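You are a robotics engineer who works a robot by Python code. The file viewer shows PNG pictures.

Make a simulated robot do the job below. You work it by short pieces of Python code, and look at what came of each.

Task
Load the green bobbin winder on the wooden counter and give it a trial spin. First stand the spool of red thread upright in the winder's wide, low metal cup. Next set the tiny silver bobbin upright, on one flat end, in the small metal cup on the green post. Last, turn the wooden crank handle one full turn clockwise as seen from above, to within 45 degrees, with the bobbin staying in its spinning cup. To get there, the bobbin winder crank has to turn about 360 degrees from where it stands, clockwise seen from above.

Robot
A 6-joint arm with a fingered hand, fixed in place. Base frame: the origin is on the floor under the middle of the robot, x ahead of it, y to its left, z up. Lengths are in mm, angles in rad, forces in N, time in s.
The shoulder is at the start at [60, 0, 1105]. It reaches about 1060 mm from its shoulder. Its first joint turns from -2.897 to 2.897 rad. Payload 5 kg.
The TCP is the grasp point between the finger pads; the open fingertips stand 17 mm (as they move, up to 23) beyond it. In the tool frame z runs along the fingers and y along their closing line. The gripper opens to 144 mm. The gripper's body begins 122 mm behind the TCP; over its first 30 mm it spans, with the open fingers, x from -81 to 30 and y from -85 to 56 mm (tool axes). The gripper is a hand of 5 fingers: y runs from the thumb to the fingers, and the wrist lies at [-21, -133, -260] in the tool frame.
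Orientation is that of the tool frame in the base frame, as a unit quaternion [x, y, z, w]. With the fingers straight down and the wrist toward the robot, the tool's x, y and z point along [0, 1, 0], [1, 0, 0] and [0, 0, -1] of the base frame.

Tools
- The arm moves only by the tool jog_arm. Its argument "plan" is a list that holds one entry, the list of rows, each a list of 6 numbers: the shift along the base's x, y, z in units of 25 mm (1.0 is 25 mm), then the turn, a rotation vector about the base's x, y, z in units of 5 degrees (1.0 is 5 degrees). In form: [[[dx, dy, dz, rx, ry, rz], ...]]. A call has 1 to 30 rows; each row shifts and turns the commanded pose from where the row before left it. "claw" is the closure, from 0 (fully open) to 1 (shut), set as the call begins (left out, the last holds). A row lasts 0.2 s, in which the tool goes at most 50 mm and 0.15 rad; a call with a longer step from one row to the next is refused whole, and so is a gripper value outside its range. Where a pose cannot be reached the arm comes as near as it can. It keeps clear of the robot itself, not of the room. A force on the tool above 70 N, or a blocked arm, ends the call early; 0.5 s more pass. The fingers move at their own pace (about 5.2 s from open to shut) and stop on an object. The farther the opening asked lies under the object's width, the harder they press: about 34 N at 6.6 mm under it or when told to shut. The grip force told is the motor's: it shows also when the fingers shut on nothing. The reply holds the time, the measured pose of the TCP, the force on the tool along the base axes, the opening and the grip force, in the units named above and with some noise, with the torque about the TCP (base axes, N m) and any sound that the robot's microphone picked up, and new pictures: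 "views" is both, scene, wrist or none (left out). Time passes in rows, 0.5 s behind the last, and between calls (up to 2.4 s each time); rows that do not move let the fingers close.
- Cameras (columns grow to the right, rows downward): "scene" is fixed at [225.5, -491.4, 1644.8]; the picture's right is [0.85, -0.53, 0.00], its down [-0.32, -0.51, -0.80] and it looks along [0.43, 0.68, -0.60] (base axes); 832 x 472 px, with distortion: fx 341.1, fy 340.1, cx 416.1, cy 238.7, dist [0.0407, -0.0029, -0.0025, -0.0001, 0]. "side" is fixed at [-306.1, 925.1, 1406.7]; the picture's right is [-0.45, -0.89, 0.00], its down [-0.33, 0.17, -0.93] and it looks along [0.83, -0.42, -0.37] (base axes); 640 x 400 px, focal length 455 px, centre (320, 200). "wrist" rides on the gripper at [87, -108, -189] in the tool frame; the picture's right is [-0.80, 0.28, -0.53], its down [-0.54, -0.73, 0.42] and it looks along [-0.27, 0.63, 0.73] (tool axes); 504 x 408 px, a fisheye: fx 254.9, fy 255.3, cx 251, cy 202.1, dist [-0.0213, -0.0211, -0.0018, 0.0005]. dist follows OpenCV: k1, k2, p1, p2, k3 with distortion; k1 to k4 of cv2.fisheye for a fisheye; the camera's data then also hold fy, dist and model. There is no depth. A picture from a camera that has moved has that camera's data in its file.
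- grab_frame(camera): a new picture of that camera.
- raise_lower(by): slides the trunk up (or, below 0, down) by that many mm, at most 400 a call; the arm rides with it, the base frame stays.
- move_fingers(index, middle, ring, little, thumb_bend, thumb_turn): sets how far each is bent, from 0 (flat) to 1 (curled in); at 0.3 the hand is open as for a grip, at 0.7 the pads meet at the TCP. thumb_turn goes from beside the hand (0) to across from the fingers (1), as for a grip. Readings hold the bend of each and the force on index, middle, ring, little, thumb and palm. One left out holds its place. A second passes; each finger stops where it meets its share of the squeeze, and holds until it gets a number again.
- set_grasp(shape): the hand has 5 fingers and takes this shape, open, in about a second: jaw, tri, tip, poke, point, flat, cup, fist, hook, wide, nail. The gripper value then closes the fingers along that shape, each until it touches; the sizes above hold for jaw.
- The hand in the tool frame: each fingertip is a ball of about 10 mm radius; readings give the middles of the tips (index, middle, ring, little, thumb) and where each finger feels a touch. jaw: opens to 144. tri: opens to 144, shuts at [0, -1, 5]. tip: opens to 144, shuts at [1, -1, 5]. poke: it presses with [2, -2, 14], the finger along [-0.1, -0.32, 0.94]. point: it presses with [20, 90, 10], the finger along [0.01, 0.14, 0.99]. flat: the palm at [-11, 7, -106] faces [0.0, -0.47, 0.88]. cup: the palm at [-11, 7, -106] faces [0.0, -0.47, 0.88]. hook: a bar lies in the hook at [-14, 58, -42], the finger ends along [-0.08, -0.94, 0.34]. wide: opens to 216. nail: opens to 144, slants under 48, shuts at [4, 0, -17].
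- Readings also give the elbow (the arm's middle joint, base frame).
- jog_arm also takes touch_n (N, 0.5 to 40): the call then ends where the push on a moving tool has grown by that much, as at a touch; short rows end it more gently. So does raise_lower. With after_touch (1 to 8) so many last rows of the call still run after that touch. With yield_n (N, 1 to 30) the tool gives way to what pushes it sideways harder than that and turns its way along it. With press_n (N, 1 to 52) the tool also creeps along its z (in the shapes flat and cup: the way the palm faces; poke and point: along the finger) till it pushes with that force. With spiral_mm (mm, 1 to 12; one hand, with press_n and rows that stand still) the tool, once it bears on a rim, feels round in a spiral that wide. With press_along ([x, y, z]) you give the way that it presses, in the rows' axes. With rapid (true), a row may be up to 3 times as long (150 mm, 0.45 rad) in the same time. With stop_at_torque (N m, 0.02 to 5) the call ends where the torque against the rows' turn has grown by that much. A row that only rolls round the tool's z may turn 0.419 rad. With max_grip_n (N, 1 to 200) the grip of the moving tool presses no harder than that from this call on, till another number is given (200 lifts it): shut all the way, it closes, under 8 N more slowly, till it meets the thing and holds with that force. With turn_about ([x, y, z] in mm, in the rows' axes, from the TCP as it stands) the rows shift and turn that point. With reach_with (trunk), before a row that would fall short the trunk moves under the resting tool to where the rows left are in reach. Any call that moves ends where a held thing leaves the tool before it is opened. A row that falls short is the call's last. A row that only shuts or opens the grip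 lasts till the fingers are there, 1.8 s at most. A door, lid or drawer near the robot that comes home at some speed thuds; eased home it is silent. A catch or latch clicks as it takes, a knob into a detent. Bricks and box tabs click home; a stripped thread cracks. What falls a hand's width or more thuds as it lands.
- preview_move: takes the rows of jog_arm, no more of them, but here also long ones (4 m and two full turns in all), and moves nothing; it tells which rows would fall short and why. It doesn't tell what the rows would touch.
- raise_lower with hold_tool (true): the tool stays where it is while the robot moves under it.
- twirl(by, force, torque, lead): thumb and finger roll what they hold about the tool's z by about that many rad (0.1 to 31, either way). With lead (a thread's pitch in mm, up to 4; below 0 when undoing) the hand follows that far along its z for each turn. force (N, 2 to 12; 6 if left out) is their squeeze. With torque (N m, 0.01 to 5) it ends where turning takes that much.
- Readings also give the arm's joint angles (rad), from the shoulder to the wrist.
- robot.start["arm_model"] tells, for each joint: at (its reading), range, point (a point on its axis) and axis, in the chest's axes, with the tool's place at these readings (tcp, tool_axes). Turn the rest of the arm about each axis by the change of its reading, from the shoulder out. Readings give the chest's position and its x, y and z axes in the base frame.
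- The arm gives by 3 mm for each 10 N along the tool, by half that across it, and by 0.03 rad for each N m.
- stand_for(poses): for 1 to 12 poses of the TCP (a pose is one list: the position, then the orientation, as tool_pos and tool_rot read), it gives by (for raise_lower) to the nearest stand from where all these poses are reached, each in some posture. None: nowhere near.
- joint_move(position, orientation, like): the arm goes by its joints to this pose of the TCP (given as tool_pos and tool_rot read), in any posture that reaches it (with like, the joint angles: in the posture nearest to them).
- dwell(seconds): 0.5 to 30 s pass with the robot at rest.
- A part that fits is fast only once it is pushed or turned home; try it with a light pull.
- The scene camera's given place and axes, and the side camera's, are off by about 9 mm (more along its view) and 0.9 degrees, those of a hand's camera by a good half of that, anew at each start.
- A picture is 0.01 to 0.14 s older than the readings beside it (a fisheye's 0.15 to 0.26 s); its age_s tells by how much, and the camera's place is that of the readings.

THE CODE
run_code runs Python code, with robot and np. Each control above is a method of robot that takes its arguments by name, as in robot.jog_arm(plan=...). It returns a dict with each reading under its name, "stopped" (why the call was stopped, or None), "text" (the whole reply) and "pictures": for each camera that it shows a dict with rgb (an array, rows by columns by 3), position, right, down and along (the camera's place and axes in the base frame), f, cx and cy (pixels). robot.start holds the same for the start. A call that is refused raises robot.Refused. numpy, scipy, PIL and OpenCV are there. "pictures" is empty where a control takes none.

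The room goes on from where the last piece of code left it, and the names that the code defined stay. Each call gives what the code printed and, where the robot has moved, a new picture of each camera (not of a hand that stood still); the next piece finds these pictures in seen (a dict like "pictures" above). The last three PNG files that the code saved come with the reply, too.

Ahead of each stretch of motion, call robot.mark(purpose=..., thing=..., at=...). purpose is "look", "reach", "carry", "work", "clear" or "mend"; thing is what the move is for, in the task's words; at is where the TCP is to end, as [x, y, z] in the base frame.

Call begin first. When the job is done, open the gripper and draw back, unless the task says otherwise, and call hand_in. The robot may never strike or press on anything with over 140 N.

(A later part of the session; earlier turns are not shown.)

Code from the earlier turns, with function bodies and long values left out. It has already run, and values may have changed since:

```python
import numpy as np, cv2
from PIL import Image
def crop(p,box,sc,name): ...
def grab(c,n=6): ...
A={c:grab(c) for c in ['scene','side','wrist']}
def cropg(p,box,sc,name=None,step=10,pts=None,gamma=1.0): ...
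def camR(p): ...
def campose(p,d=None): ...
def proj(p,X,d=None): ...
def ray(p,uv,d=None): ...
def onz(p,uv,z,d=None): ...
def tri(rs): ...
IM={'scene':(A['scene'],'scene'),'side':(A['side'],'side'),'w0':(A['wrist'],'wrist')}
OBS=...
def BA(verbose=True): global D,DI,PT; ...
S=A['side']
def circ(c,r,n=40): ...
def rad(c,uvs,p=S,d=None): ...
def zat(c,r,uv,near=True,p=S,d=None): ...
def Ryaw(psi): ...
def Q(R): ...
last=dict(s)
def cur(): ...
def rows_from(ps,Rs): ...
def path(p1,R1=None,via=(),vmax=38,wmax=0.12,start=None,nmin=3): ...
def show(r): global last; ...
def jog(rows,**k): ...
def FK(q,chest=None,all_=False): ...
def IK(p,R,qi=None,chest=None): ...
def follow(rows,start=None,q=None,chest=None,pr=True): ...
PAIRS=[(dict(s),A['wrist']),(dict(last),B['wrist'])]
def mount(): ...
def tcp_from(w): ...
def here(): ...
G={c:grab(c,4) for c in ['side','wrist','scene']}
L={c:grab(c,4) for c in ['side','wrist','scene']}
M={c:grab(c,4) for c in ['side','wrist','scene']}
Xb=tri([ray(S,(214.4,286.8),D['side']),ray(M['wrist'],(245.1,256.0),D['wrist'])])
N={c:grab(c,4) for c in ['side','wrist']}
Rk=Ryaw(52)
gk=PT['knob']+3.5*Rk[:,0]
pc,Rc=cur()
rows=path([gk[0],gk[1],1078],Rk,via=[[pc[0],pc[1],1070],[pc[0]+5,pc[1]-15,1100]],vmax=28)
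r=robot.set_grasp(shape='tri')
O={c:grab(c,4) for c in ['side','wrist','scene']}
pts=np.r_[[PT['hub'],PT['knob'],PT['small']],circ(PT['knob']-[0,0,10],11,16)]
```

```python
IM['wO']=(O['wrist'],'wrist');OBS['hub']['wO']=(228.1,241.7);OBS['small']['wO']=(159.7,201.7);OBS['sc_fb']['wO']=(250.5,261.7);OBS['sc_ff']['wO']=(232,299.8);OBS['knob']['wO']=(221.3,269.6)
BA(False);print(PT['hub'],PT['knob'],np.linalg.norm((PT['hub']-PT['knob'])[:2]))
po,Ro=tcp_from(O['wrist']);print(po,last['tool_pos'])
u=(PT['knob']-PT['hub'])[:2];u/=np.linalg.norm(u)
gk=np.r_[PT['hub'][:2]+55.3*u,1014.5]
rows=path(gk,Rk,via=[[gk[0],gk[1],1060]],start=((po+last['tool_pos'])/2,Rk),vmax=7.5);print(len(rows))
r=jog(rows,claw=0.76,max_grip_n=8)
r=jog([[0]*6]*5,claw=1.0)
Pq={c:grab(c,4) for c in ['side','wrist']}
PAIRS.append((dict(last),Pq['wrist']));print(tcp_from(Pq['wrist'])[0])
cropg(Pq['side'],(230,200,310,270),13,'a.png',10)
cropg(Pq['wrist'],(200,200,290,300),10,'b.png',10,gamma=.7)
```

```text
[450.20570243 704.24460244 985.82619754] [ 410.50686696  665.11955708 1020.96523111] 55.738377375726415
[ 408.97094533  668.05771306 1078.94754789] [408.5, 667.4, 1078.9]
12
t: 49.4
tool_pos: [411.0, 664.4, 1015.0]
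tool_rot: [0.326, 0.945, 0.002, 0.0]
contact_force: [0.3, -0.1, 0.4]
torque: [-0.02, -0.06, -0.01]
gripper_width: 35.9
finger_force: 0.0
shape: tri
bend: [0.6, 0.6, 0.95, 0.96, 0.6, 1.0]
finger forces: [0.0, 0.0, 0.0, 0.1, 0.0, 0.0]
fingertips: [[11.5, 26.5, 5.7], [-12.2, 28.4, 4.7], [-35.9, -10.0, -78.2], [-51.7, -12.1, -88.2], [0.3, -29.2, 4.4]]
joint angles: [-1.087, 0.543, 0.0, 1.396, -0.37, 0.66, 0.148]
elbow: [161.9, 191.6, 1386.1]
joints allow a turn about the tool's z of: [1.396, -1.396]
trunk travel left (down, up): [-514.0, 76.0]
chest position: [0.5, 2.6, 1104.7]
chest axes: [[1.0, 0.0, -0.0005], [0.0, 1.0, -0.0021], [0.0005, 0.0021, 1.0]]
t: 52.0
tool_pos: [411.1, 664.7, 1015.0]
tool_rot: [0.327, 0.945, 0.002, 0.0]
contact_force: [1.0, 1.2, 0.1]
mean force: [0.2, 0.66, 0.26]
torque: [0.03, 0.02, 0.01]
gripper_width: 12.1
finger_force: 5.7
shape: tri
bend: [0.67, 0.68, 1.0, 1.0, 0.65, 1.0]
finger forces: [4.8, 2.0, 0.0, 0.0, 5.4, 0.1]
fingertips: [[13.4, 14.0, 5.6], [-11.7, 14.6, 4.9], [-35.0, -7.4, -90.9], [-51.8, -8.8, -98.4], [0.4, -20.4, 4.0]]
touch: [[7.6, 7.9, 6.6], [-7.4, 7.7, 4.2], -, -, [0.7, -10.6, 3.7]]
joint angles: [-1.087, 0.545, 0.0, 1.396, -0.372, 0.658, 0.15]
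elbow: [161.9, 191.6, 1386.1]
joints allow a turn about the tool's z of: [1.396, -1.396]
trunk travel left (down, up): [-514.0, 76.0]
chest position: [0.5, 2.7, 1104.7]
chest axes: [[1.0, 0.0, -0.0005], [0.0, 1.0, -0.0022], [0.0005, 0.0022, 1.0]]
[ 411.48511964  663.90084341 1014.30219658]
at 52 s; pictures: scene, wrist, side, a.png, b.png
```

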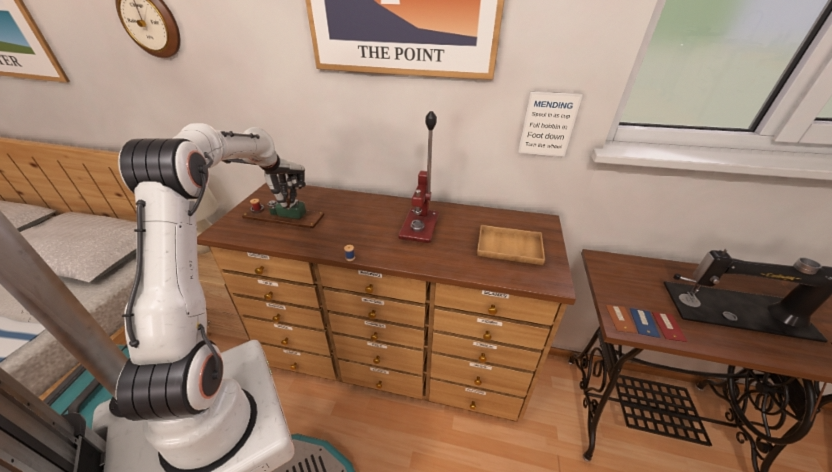

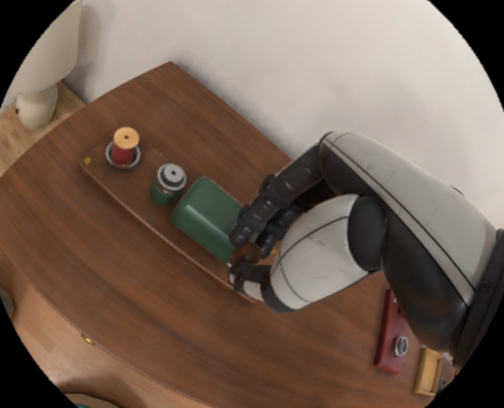

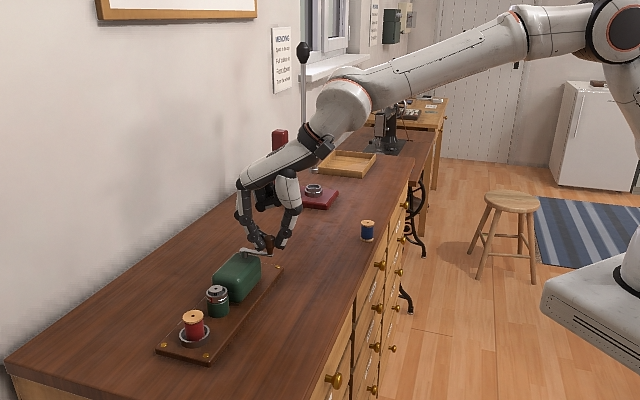

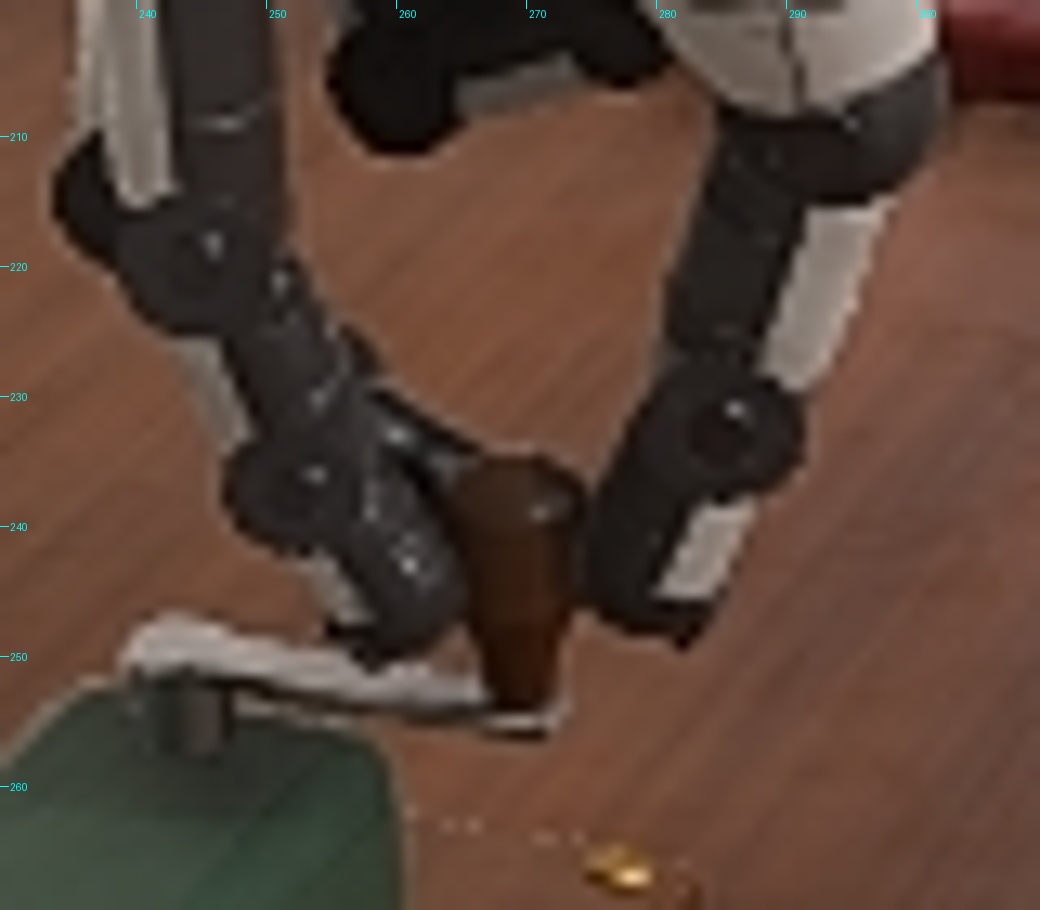

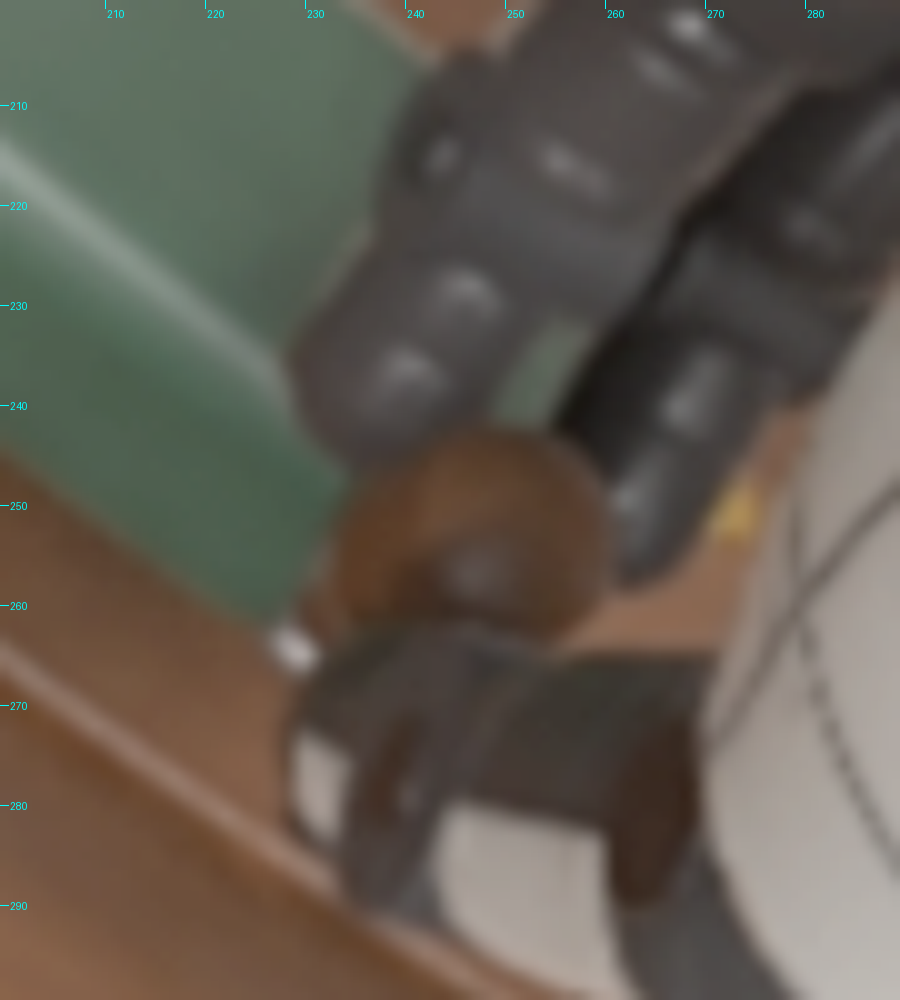

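```python
a0=np.arctan2(u[1],u[0]);RC=55.2
def arc(d0,d1,n):
    k=np.arange(n)+.5;w=np.minimum(1,np.minimum(k,n-k)/2.5+.1);f=np.r_[0,np.cumsum(w/w.sum())]
    a=a0-np.radians(d0+(d1-d0)*f);ps=np.c_[RC*np.cos(a),RC*np.sin(a),0*a]
    return rows_from(ps,[np.eye(3)]*(n+1))
print(robot.preview_move(plan=[arc(0,360,30)])['text'])
pstart=np.array(last['tool_pos'])
robot.mark(purpose='work',thing='wooden crank handle, one full turn clockwise',at=pstart.tolist())
r=jog(arc(0,120,17))
T1={c:grab(c,3) for c in ['side','wrist']}
cropg(T1['side'],(180,205,300,325),8,'a.png',10)
cropg(T1['wrist'],(170,200,290,320),8,'b.png',10,gamma=.7)
```

```text
every row is in reach
fingertips at the last pose, as now bent (base frame): [[409.0, 684.0, 1009.0], [430.0, 669.0, 1010.0], [433.0, 637.0, 1106.0], [447.0, 626.0, 1114.0], [399.0, 649.0, 1011.0]]
t: 55.7
tool_pos: [432.9, 759.0, 1016.6]
tool_rot: [0.327, 0.945, 0.001, -0.002]
contact_force: [-4.5, 1.9, -0.2]
torque: [0.01, 0.0, -0.07]
gripper_width: 10.5
finger_force: 8.1
shape: tri
bend: [0.69, 0.67, 1.0, 1.0, 0.66, 1.0]
finger forces: [4.7, 4.5, 0.0, 0.1, 8.7, 0.0]
fingertips: [[13.9, 11.4, 6.0], [-12.1, 16.1, 6.2], [-35.6, -5.3, -92.8], [-51.9, -7.0, -100.1], [-0.3, -18.6, 3.9]]
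touch: [[7.4, 6.5, 6.4], [-8.4, 9.0, 4.9], -, -, [-1.3, -11.0, 5.1]]
joint angles: [-1.121, 0.871, 0.0, 0.857, -0.417, 0.913, 0.061]
elbow: [188.7, 265.0, 1301.3]
joints allow a turn about the tool's z of: [0.524, -0.698]
trunk travel left (down, up): [-514.0, 76.0]
chest position: [0.4, 3.2, 1104.7]
chest axes: [[1.0, -0.0003, -0.0004], [0.0003, 1.0, -0.0027], [0.0004, 0.0027, 1.0]]
at 56 s; pictures: scene, wrist, side, a.png, b.png
```

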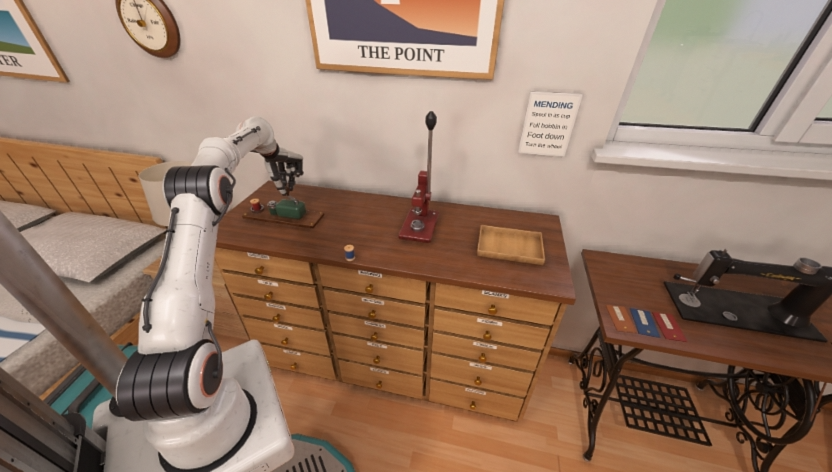

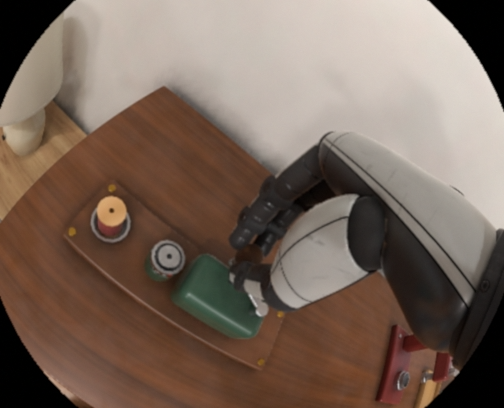

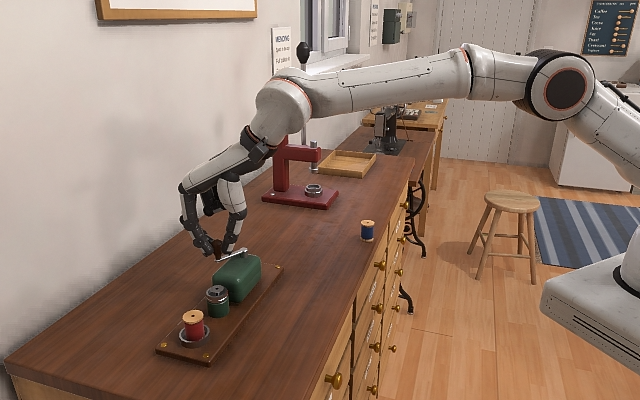

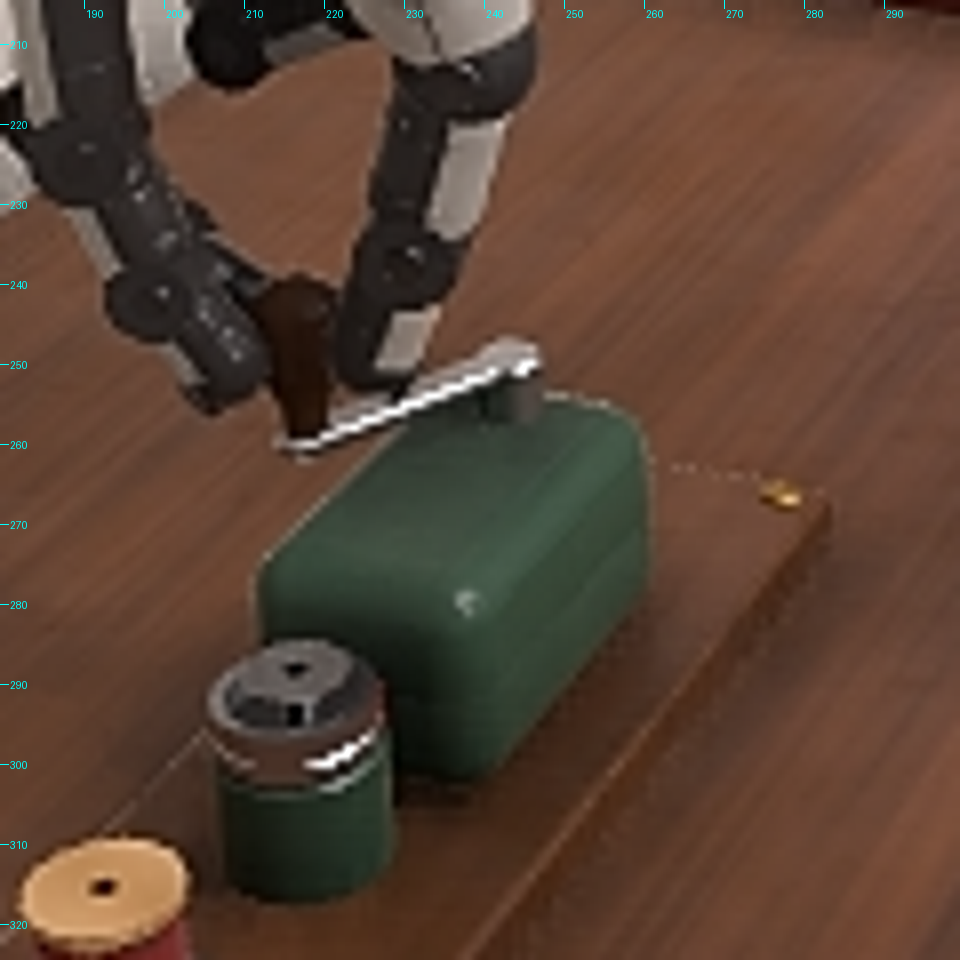

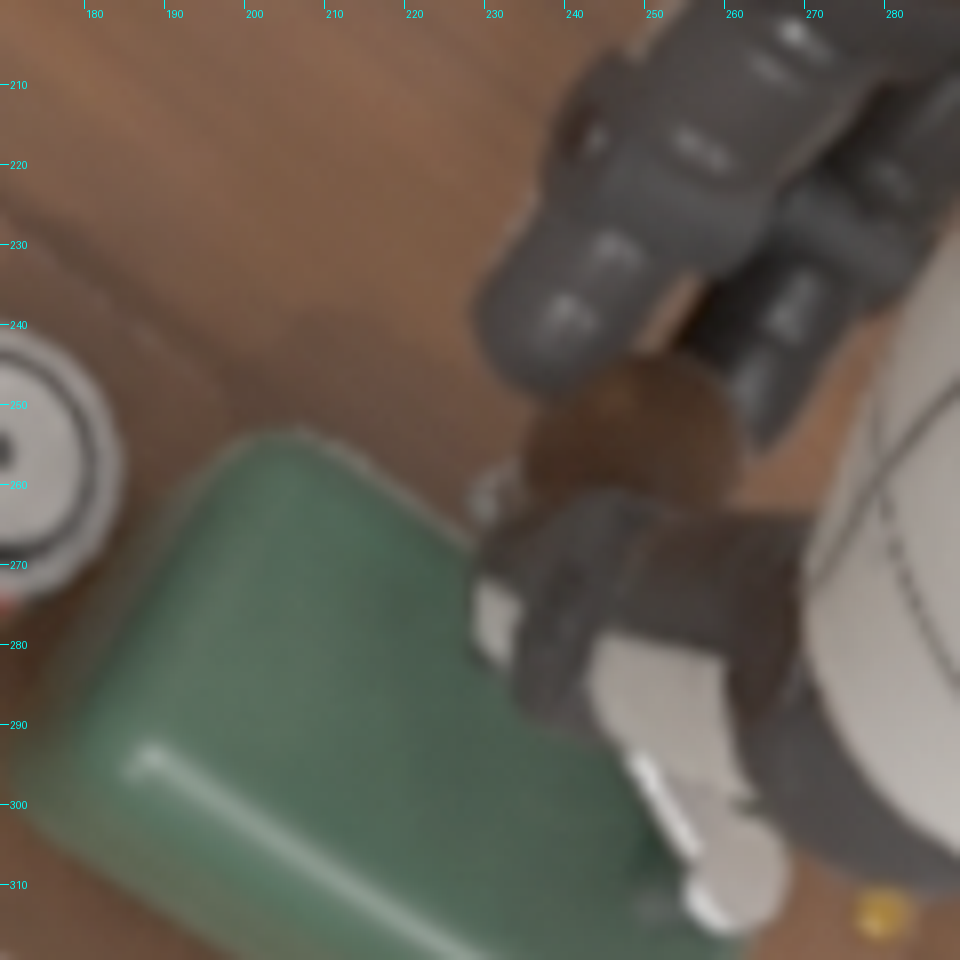

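```python
r=jog(arc(120,365,30),max_grip_n=11)
T2={c:grab(c,3) for c in ['side','wrist']}
cropg(T2['side'],(180,205,300,325),8,'a.png',10,proj(S,[PT['knob'],PT['hub']],D['side']))
cropg(T2['wrist'],(140,150,290,300),7,'b.png',10,gamma=.7)
```

```text
t: 62.0
tool_pos: [409.6, 668.1, 1015.6]
tool_rot: [0.327, 0.945, 0.002, 0.0]
contact_force: [2.6, -1.2, 1.2]
torque: [0.01, -0.01, -0.05]
gripper_width: 10.7
finger_force: 11.1
shape: tri
bend: [0.72, 0.66, 1.0, 1.0, 0.66, 1.0]
finger forces: [0.0, 9.4, 0.0, 0.0, 7.5, 0.0]
fingertips: [[9.8, 4.0, 3.3], [-12.2, 17.0, 5.7], [-35.6, -5.3, -92.8], [-51.9, -7.0, -100.1], [1.5, -16.8, 3.8]]
touch: [-, [-11.1, 10.0, 6.4], -, -, [-3.7, -10.5, 3.7]]
joint angles: [-1.094, 0.546, 0.0, 1.388, -0.384, 0.667, 0.161]
elbow: [161.3, 192.5, 1385.7]
joints allow a turn about the tool's z of: [1.396, -1.396]
trunk travel left (down, up): [-514.0, 76.0]
chest position: [0.6, 2.5, 1104.7]
chest axes: [[1.0, -0.0001, -0.0007], [0.0001, 1.0, -0.0021], [0.0007, 0.0021, 1.0]]
at 62 s; pictures: scene, wrist, side, a.png, b.png
```

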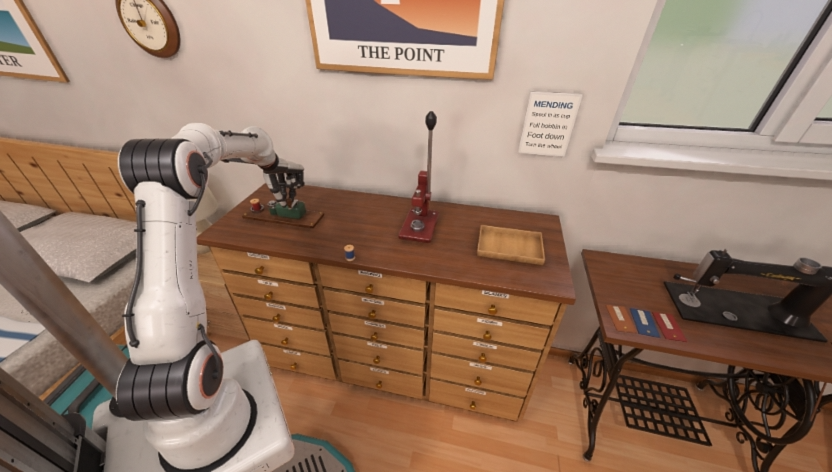

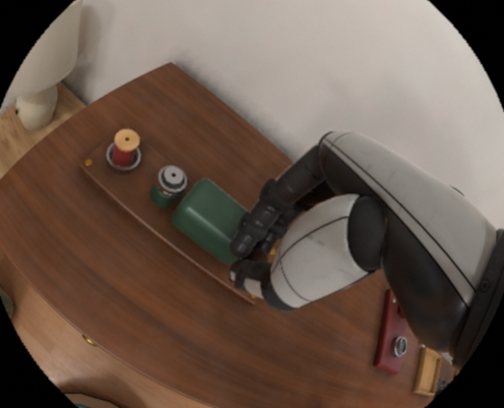

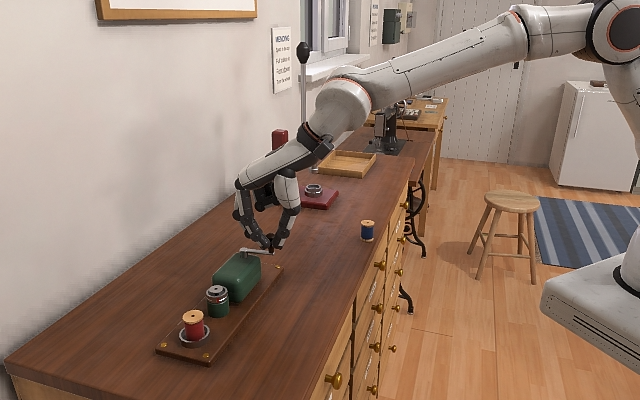

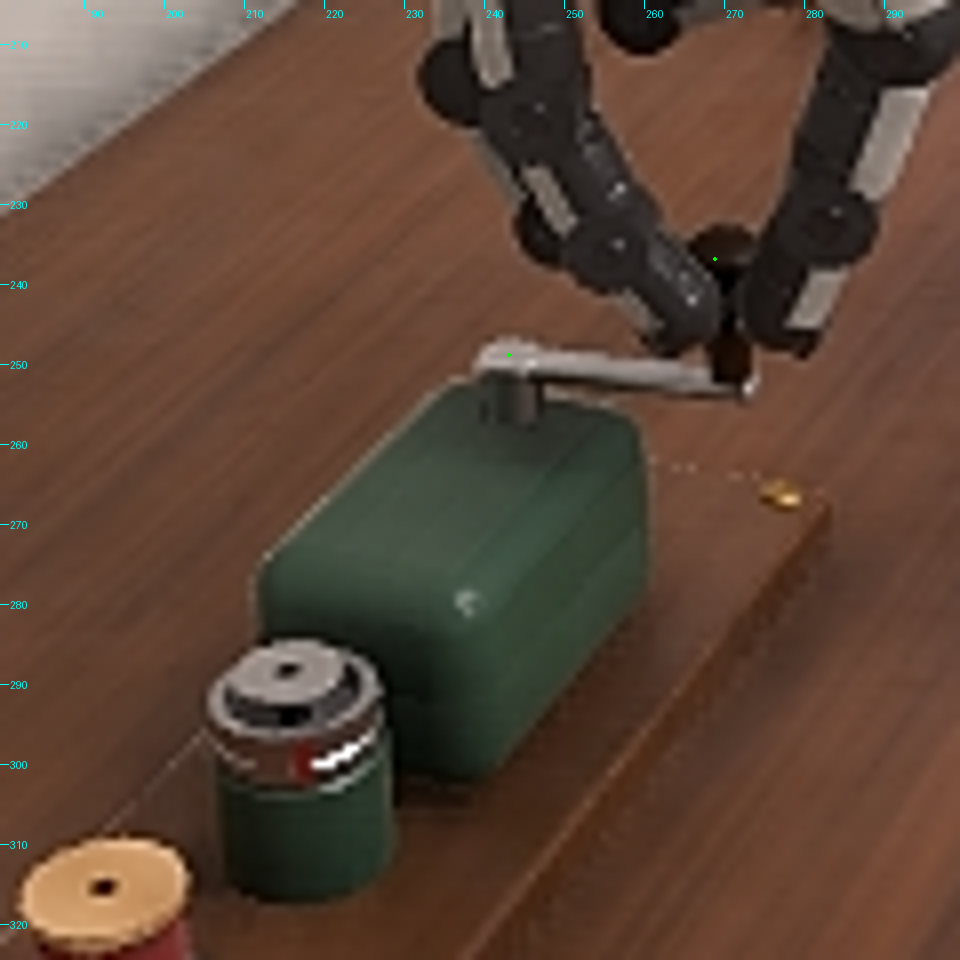

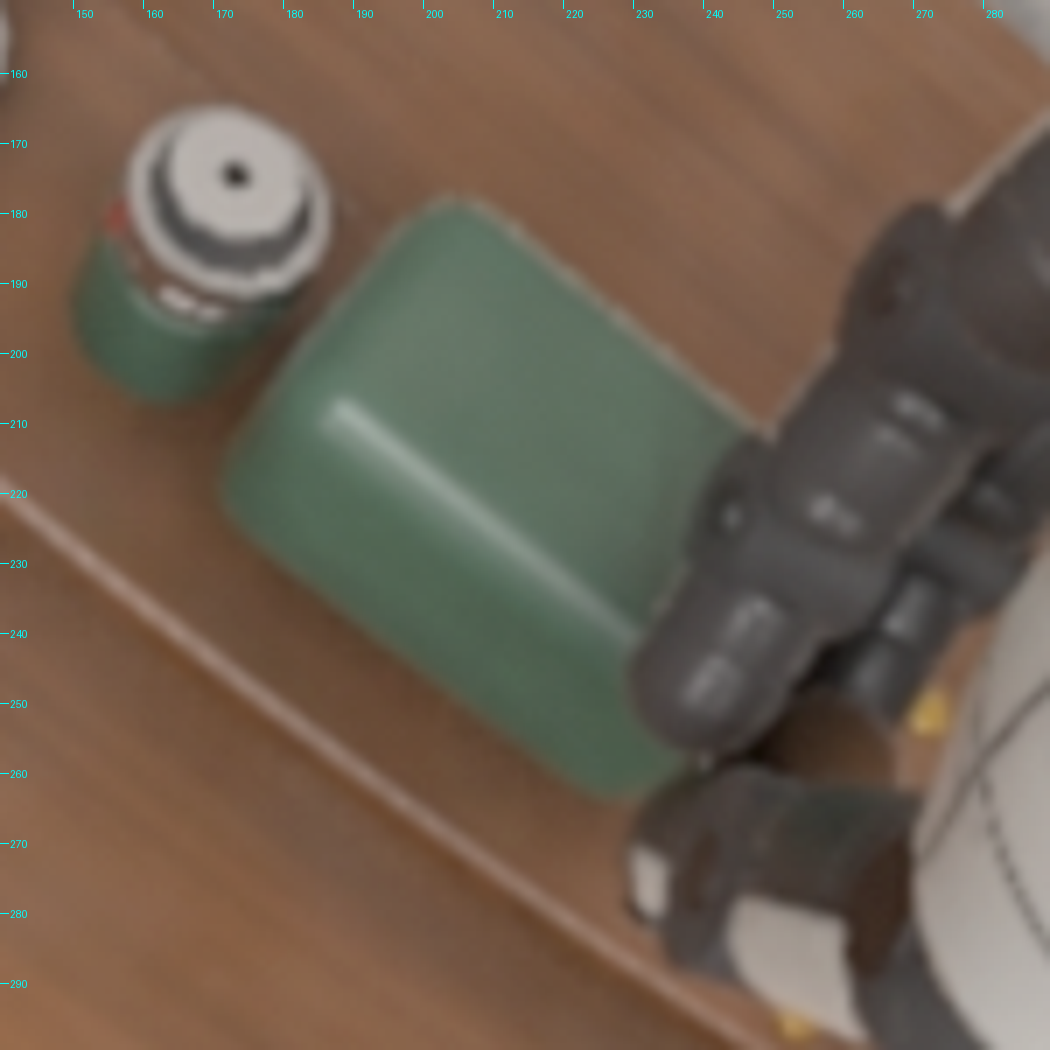

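```python
robot.mark(purpose='clear',thing='wooden crank handle',at=[350,560,1180])
r=jog([[0]*6]*2,claw=0.6)
pc,Rc=cur()
rows=path([350,560,1180],Rk,via=[[pc[0],pc[1],1130]],vmax=28)
r=jog(rows,claw=0.0)
Z={c:grab(c,5) for c in ['side','wrist','scene']}
a=cropg(A['side'],(150,180,390,380),3);b=cropg(Z['side'],(150,180,390,380),3)
im=Image.new('RGB',(a.width*2,a.height));im.paste(a,(0,0));im.paste(b,(a.width,0));im.save('a.png')
ks=[np.r_[PT['hub'][:2]+55.5*np.array([np.cos(a0-np.radians(d)),np.sin(a0-np.radians(d))]),PT['knob'][2]] for d in (330,340,350,360,370)]
cropg(Z['side'],(170,220,290,355),8,'b.png',10,proj(S,ks,D['side']))
c=proj(Z['wrist'],PT['small'],D['wrist'])[0].astype(int)
cropg(Z['wrist'],(int(c[0])-45,int(c[1])-45,int(c[0])+70,int(c[1])+60),9,'c.png',10,proj(Z['wrist'],ks,D['wrist']))
```

```text
t: 64.0
tool_pos: [407.0, 668.1, 1016.2]
tool_rot: [0.326, 0.945, 0.001, 0.0]
contact_force: [-0.3, 0.6, -0.2]
mean force: [0.78, 0.02, 0.47]
torque: [0.04, -0.02, 0.01]
gripper_width: 58.1
finger_force: 0.0
shape: tri
bend: [0.54, 0.54, 0.95, 0.96, 0.54, 1.0]
finger forces: [0.0, 0.0, 0.0, 0.0, 0.1, 0.0]
fingertips: [[11.9, 38.6, 4.9], [-11.4, 38.5, 5.6], [-35.2, -9.4, -78.9], [-50.8, -10.5, -87.7], [-1.3, -39.9, 4.1]]
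joint angles: [-1.096, 0.548, 0.0, 1.389, -0.38, 0.663, 0.161]
elbow: [159.2, 193.1, 1383.9]
joints allow a turn about the tool's z of: [1.396, -1.396]
trunk travel left (down, up): [-514.0, 76.0]
chest position: [0.5, 2.6, 1104.7]
chest axes: [[1.0, 0.0, -0.0005], [0.0, 1.0, -0.0022], [0.0005, 0.0022, 1.0]]
t: 66.6
tool_pos: [349.7, 560.5, 1179.4]
tool_rot: [0.326, 0.945, 0.002, 0.0]
contact_force: [-0.6, 0.5, 0.4]
torque: [0.04, 0.0, 0.0]
gripper_width: 144.1
finger_force: 0.1
shape: tri
bend: [0.3, 0.3, 0.95, 0.96, 0.31, 0.97]
finger forces: [0.0, 0.0, 0.1, 0.1, 0.0, 0.0]
fingertips: [[11.8, 81.7, 5.5], [-11.8, 81.8, 5.6], [-35.2, -9.4, -78.9], [-51.3, -11.6, -88.6], [-0.2, -82.7, 3.4]]
joint angles: [-1.1, 0.115, 0.0, 1.578, -0.41, 0.944, 0.017]
elbow: [95.9, 71.8, 1452.5]
joints allow a turn about the tool's z of: [1.745, -1.92]
trunk travel left (down, up): [-514.0, 76.0]
chest position: [0.1, 2.6, 1104.9]
chest axes: [[1.0, 0.0, -0.0002], [0.0, 1.0, -0.0016], [0.0002, 0.0016, 1.0]]
at 67 s; pictures: scene, wrist, side, a.png, b.png, c.png
```

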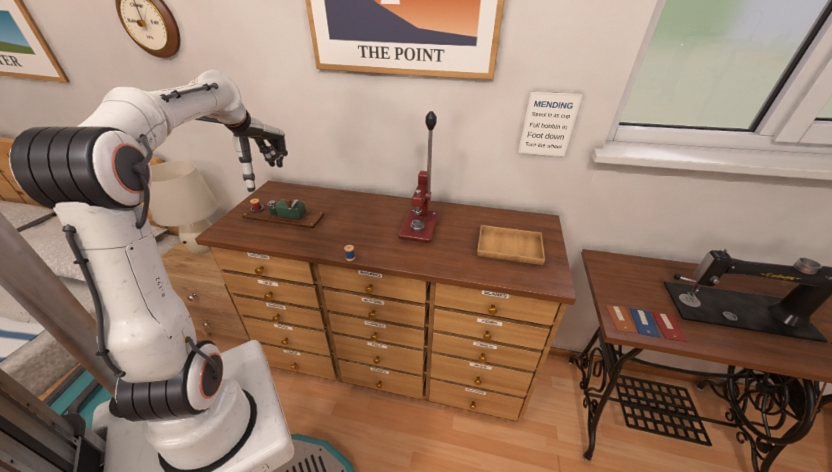

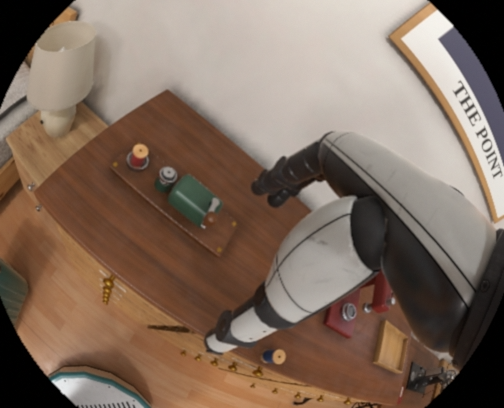

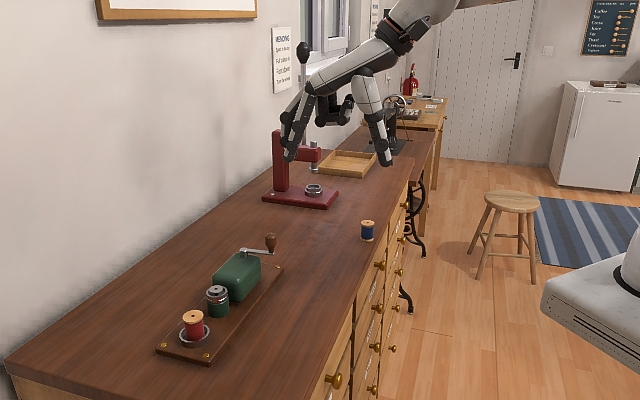

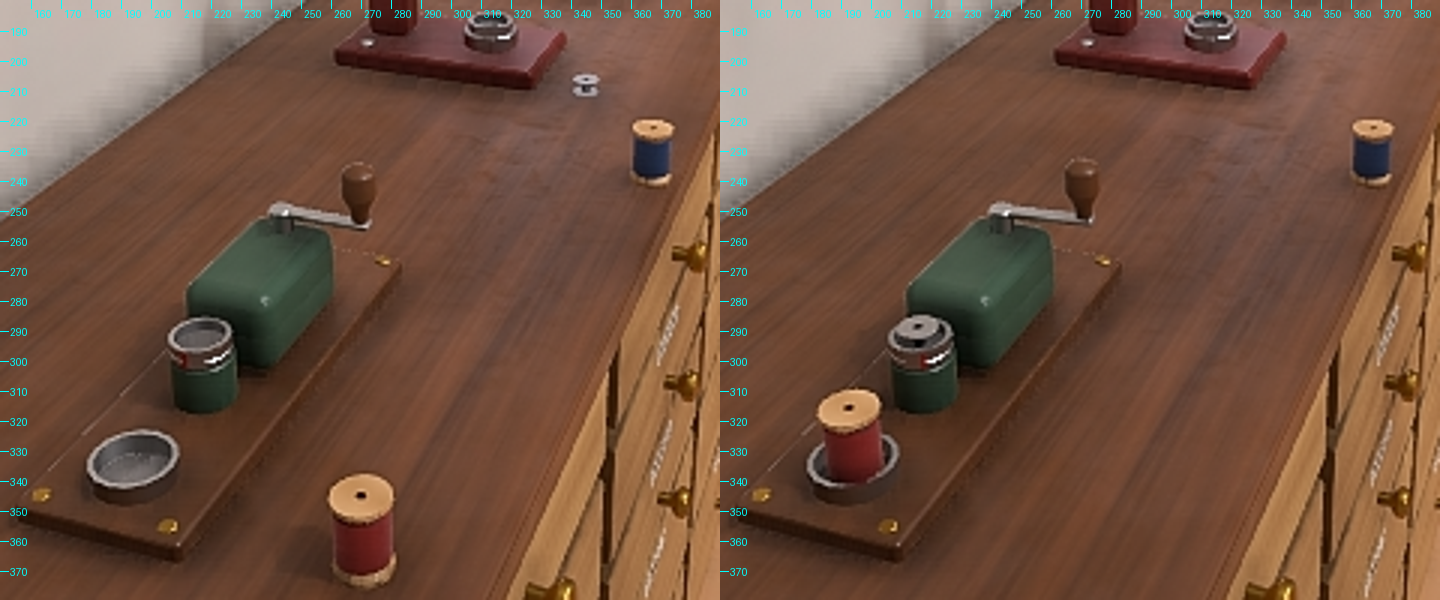

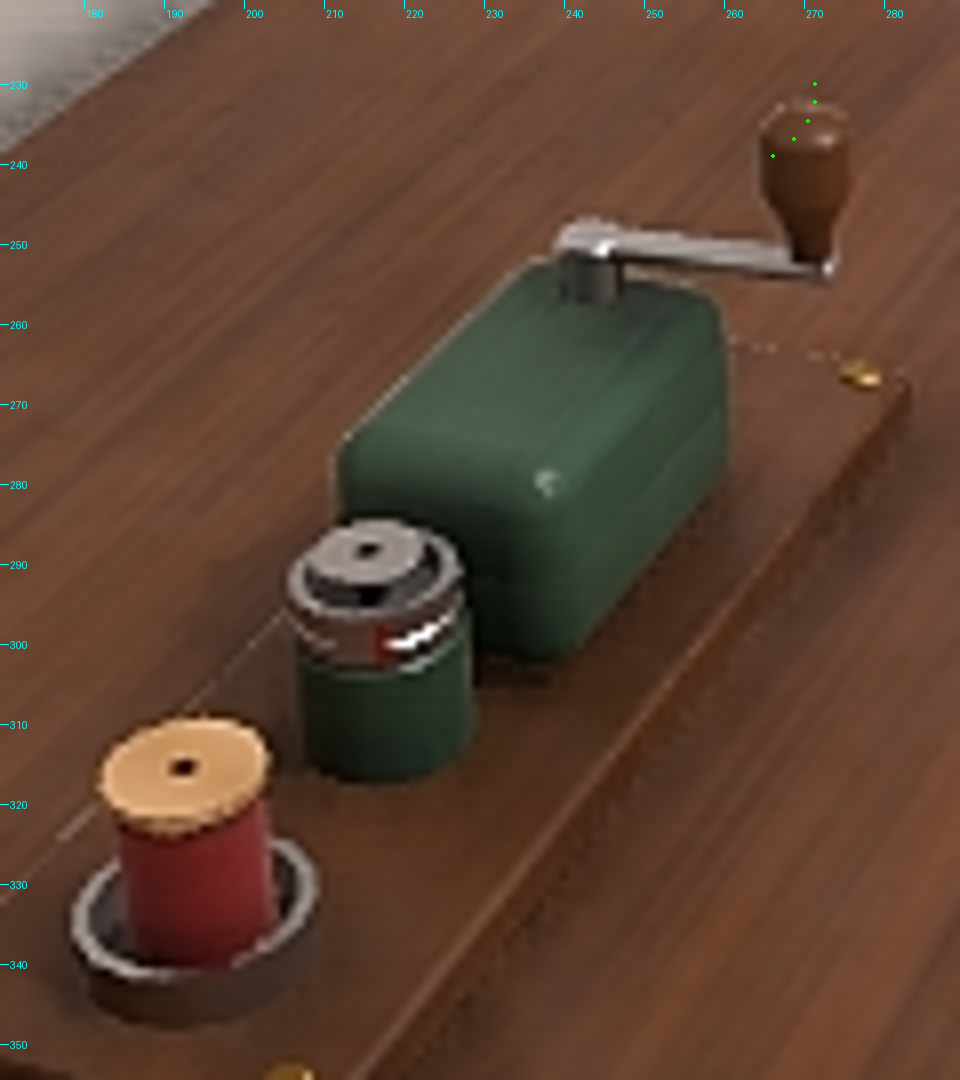

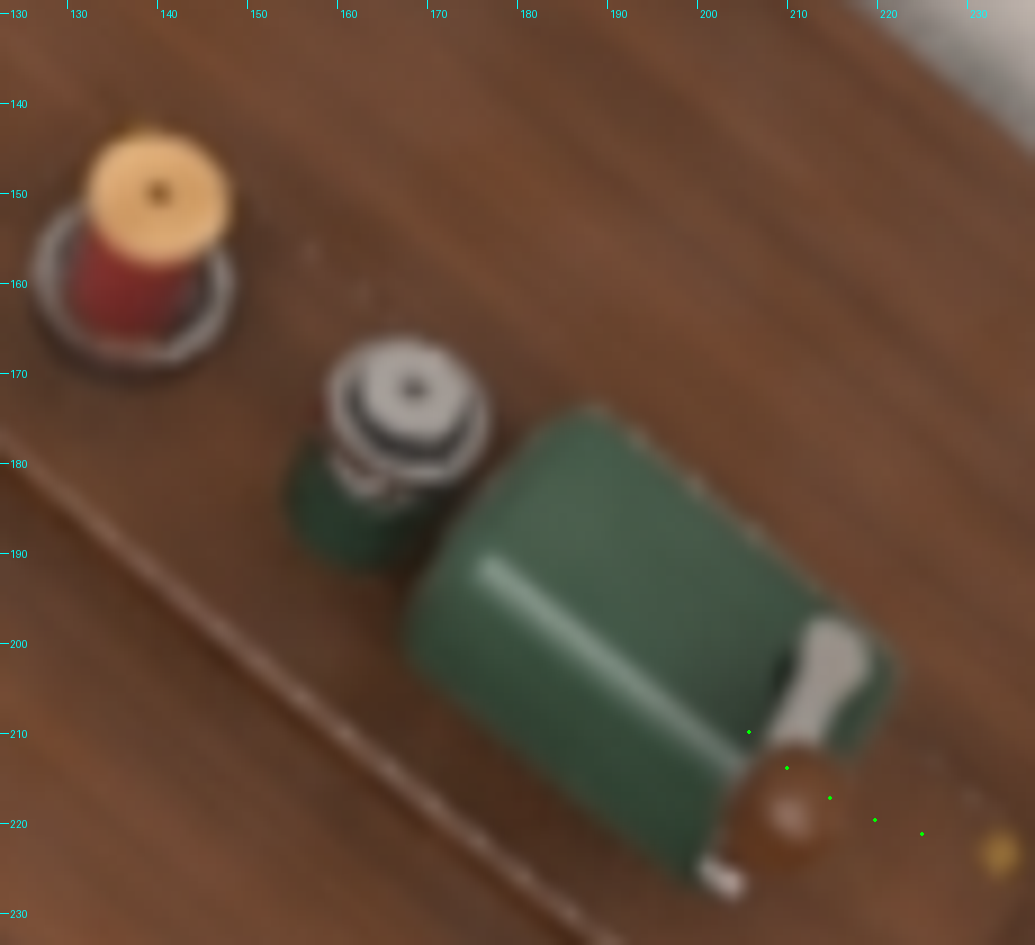

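Request:
hand_in()

```text
Handed in.
```

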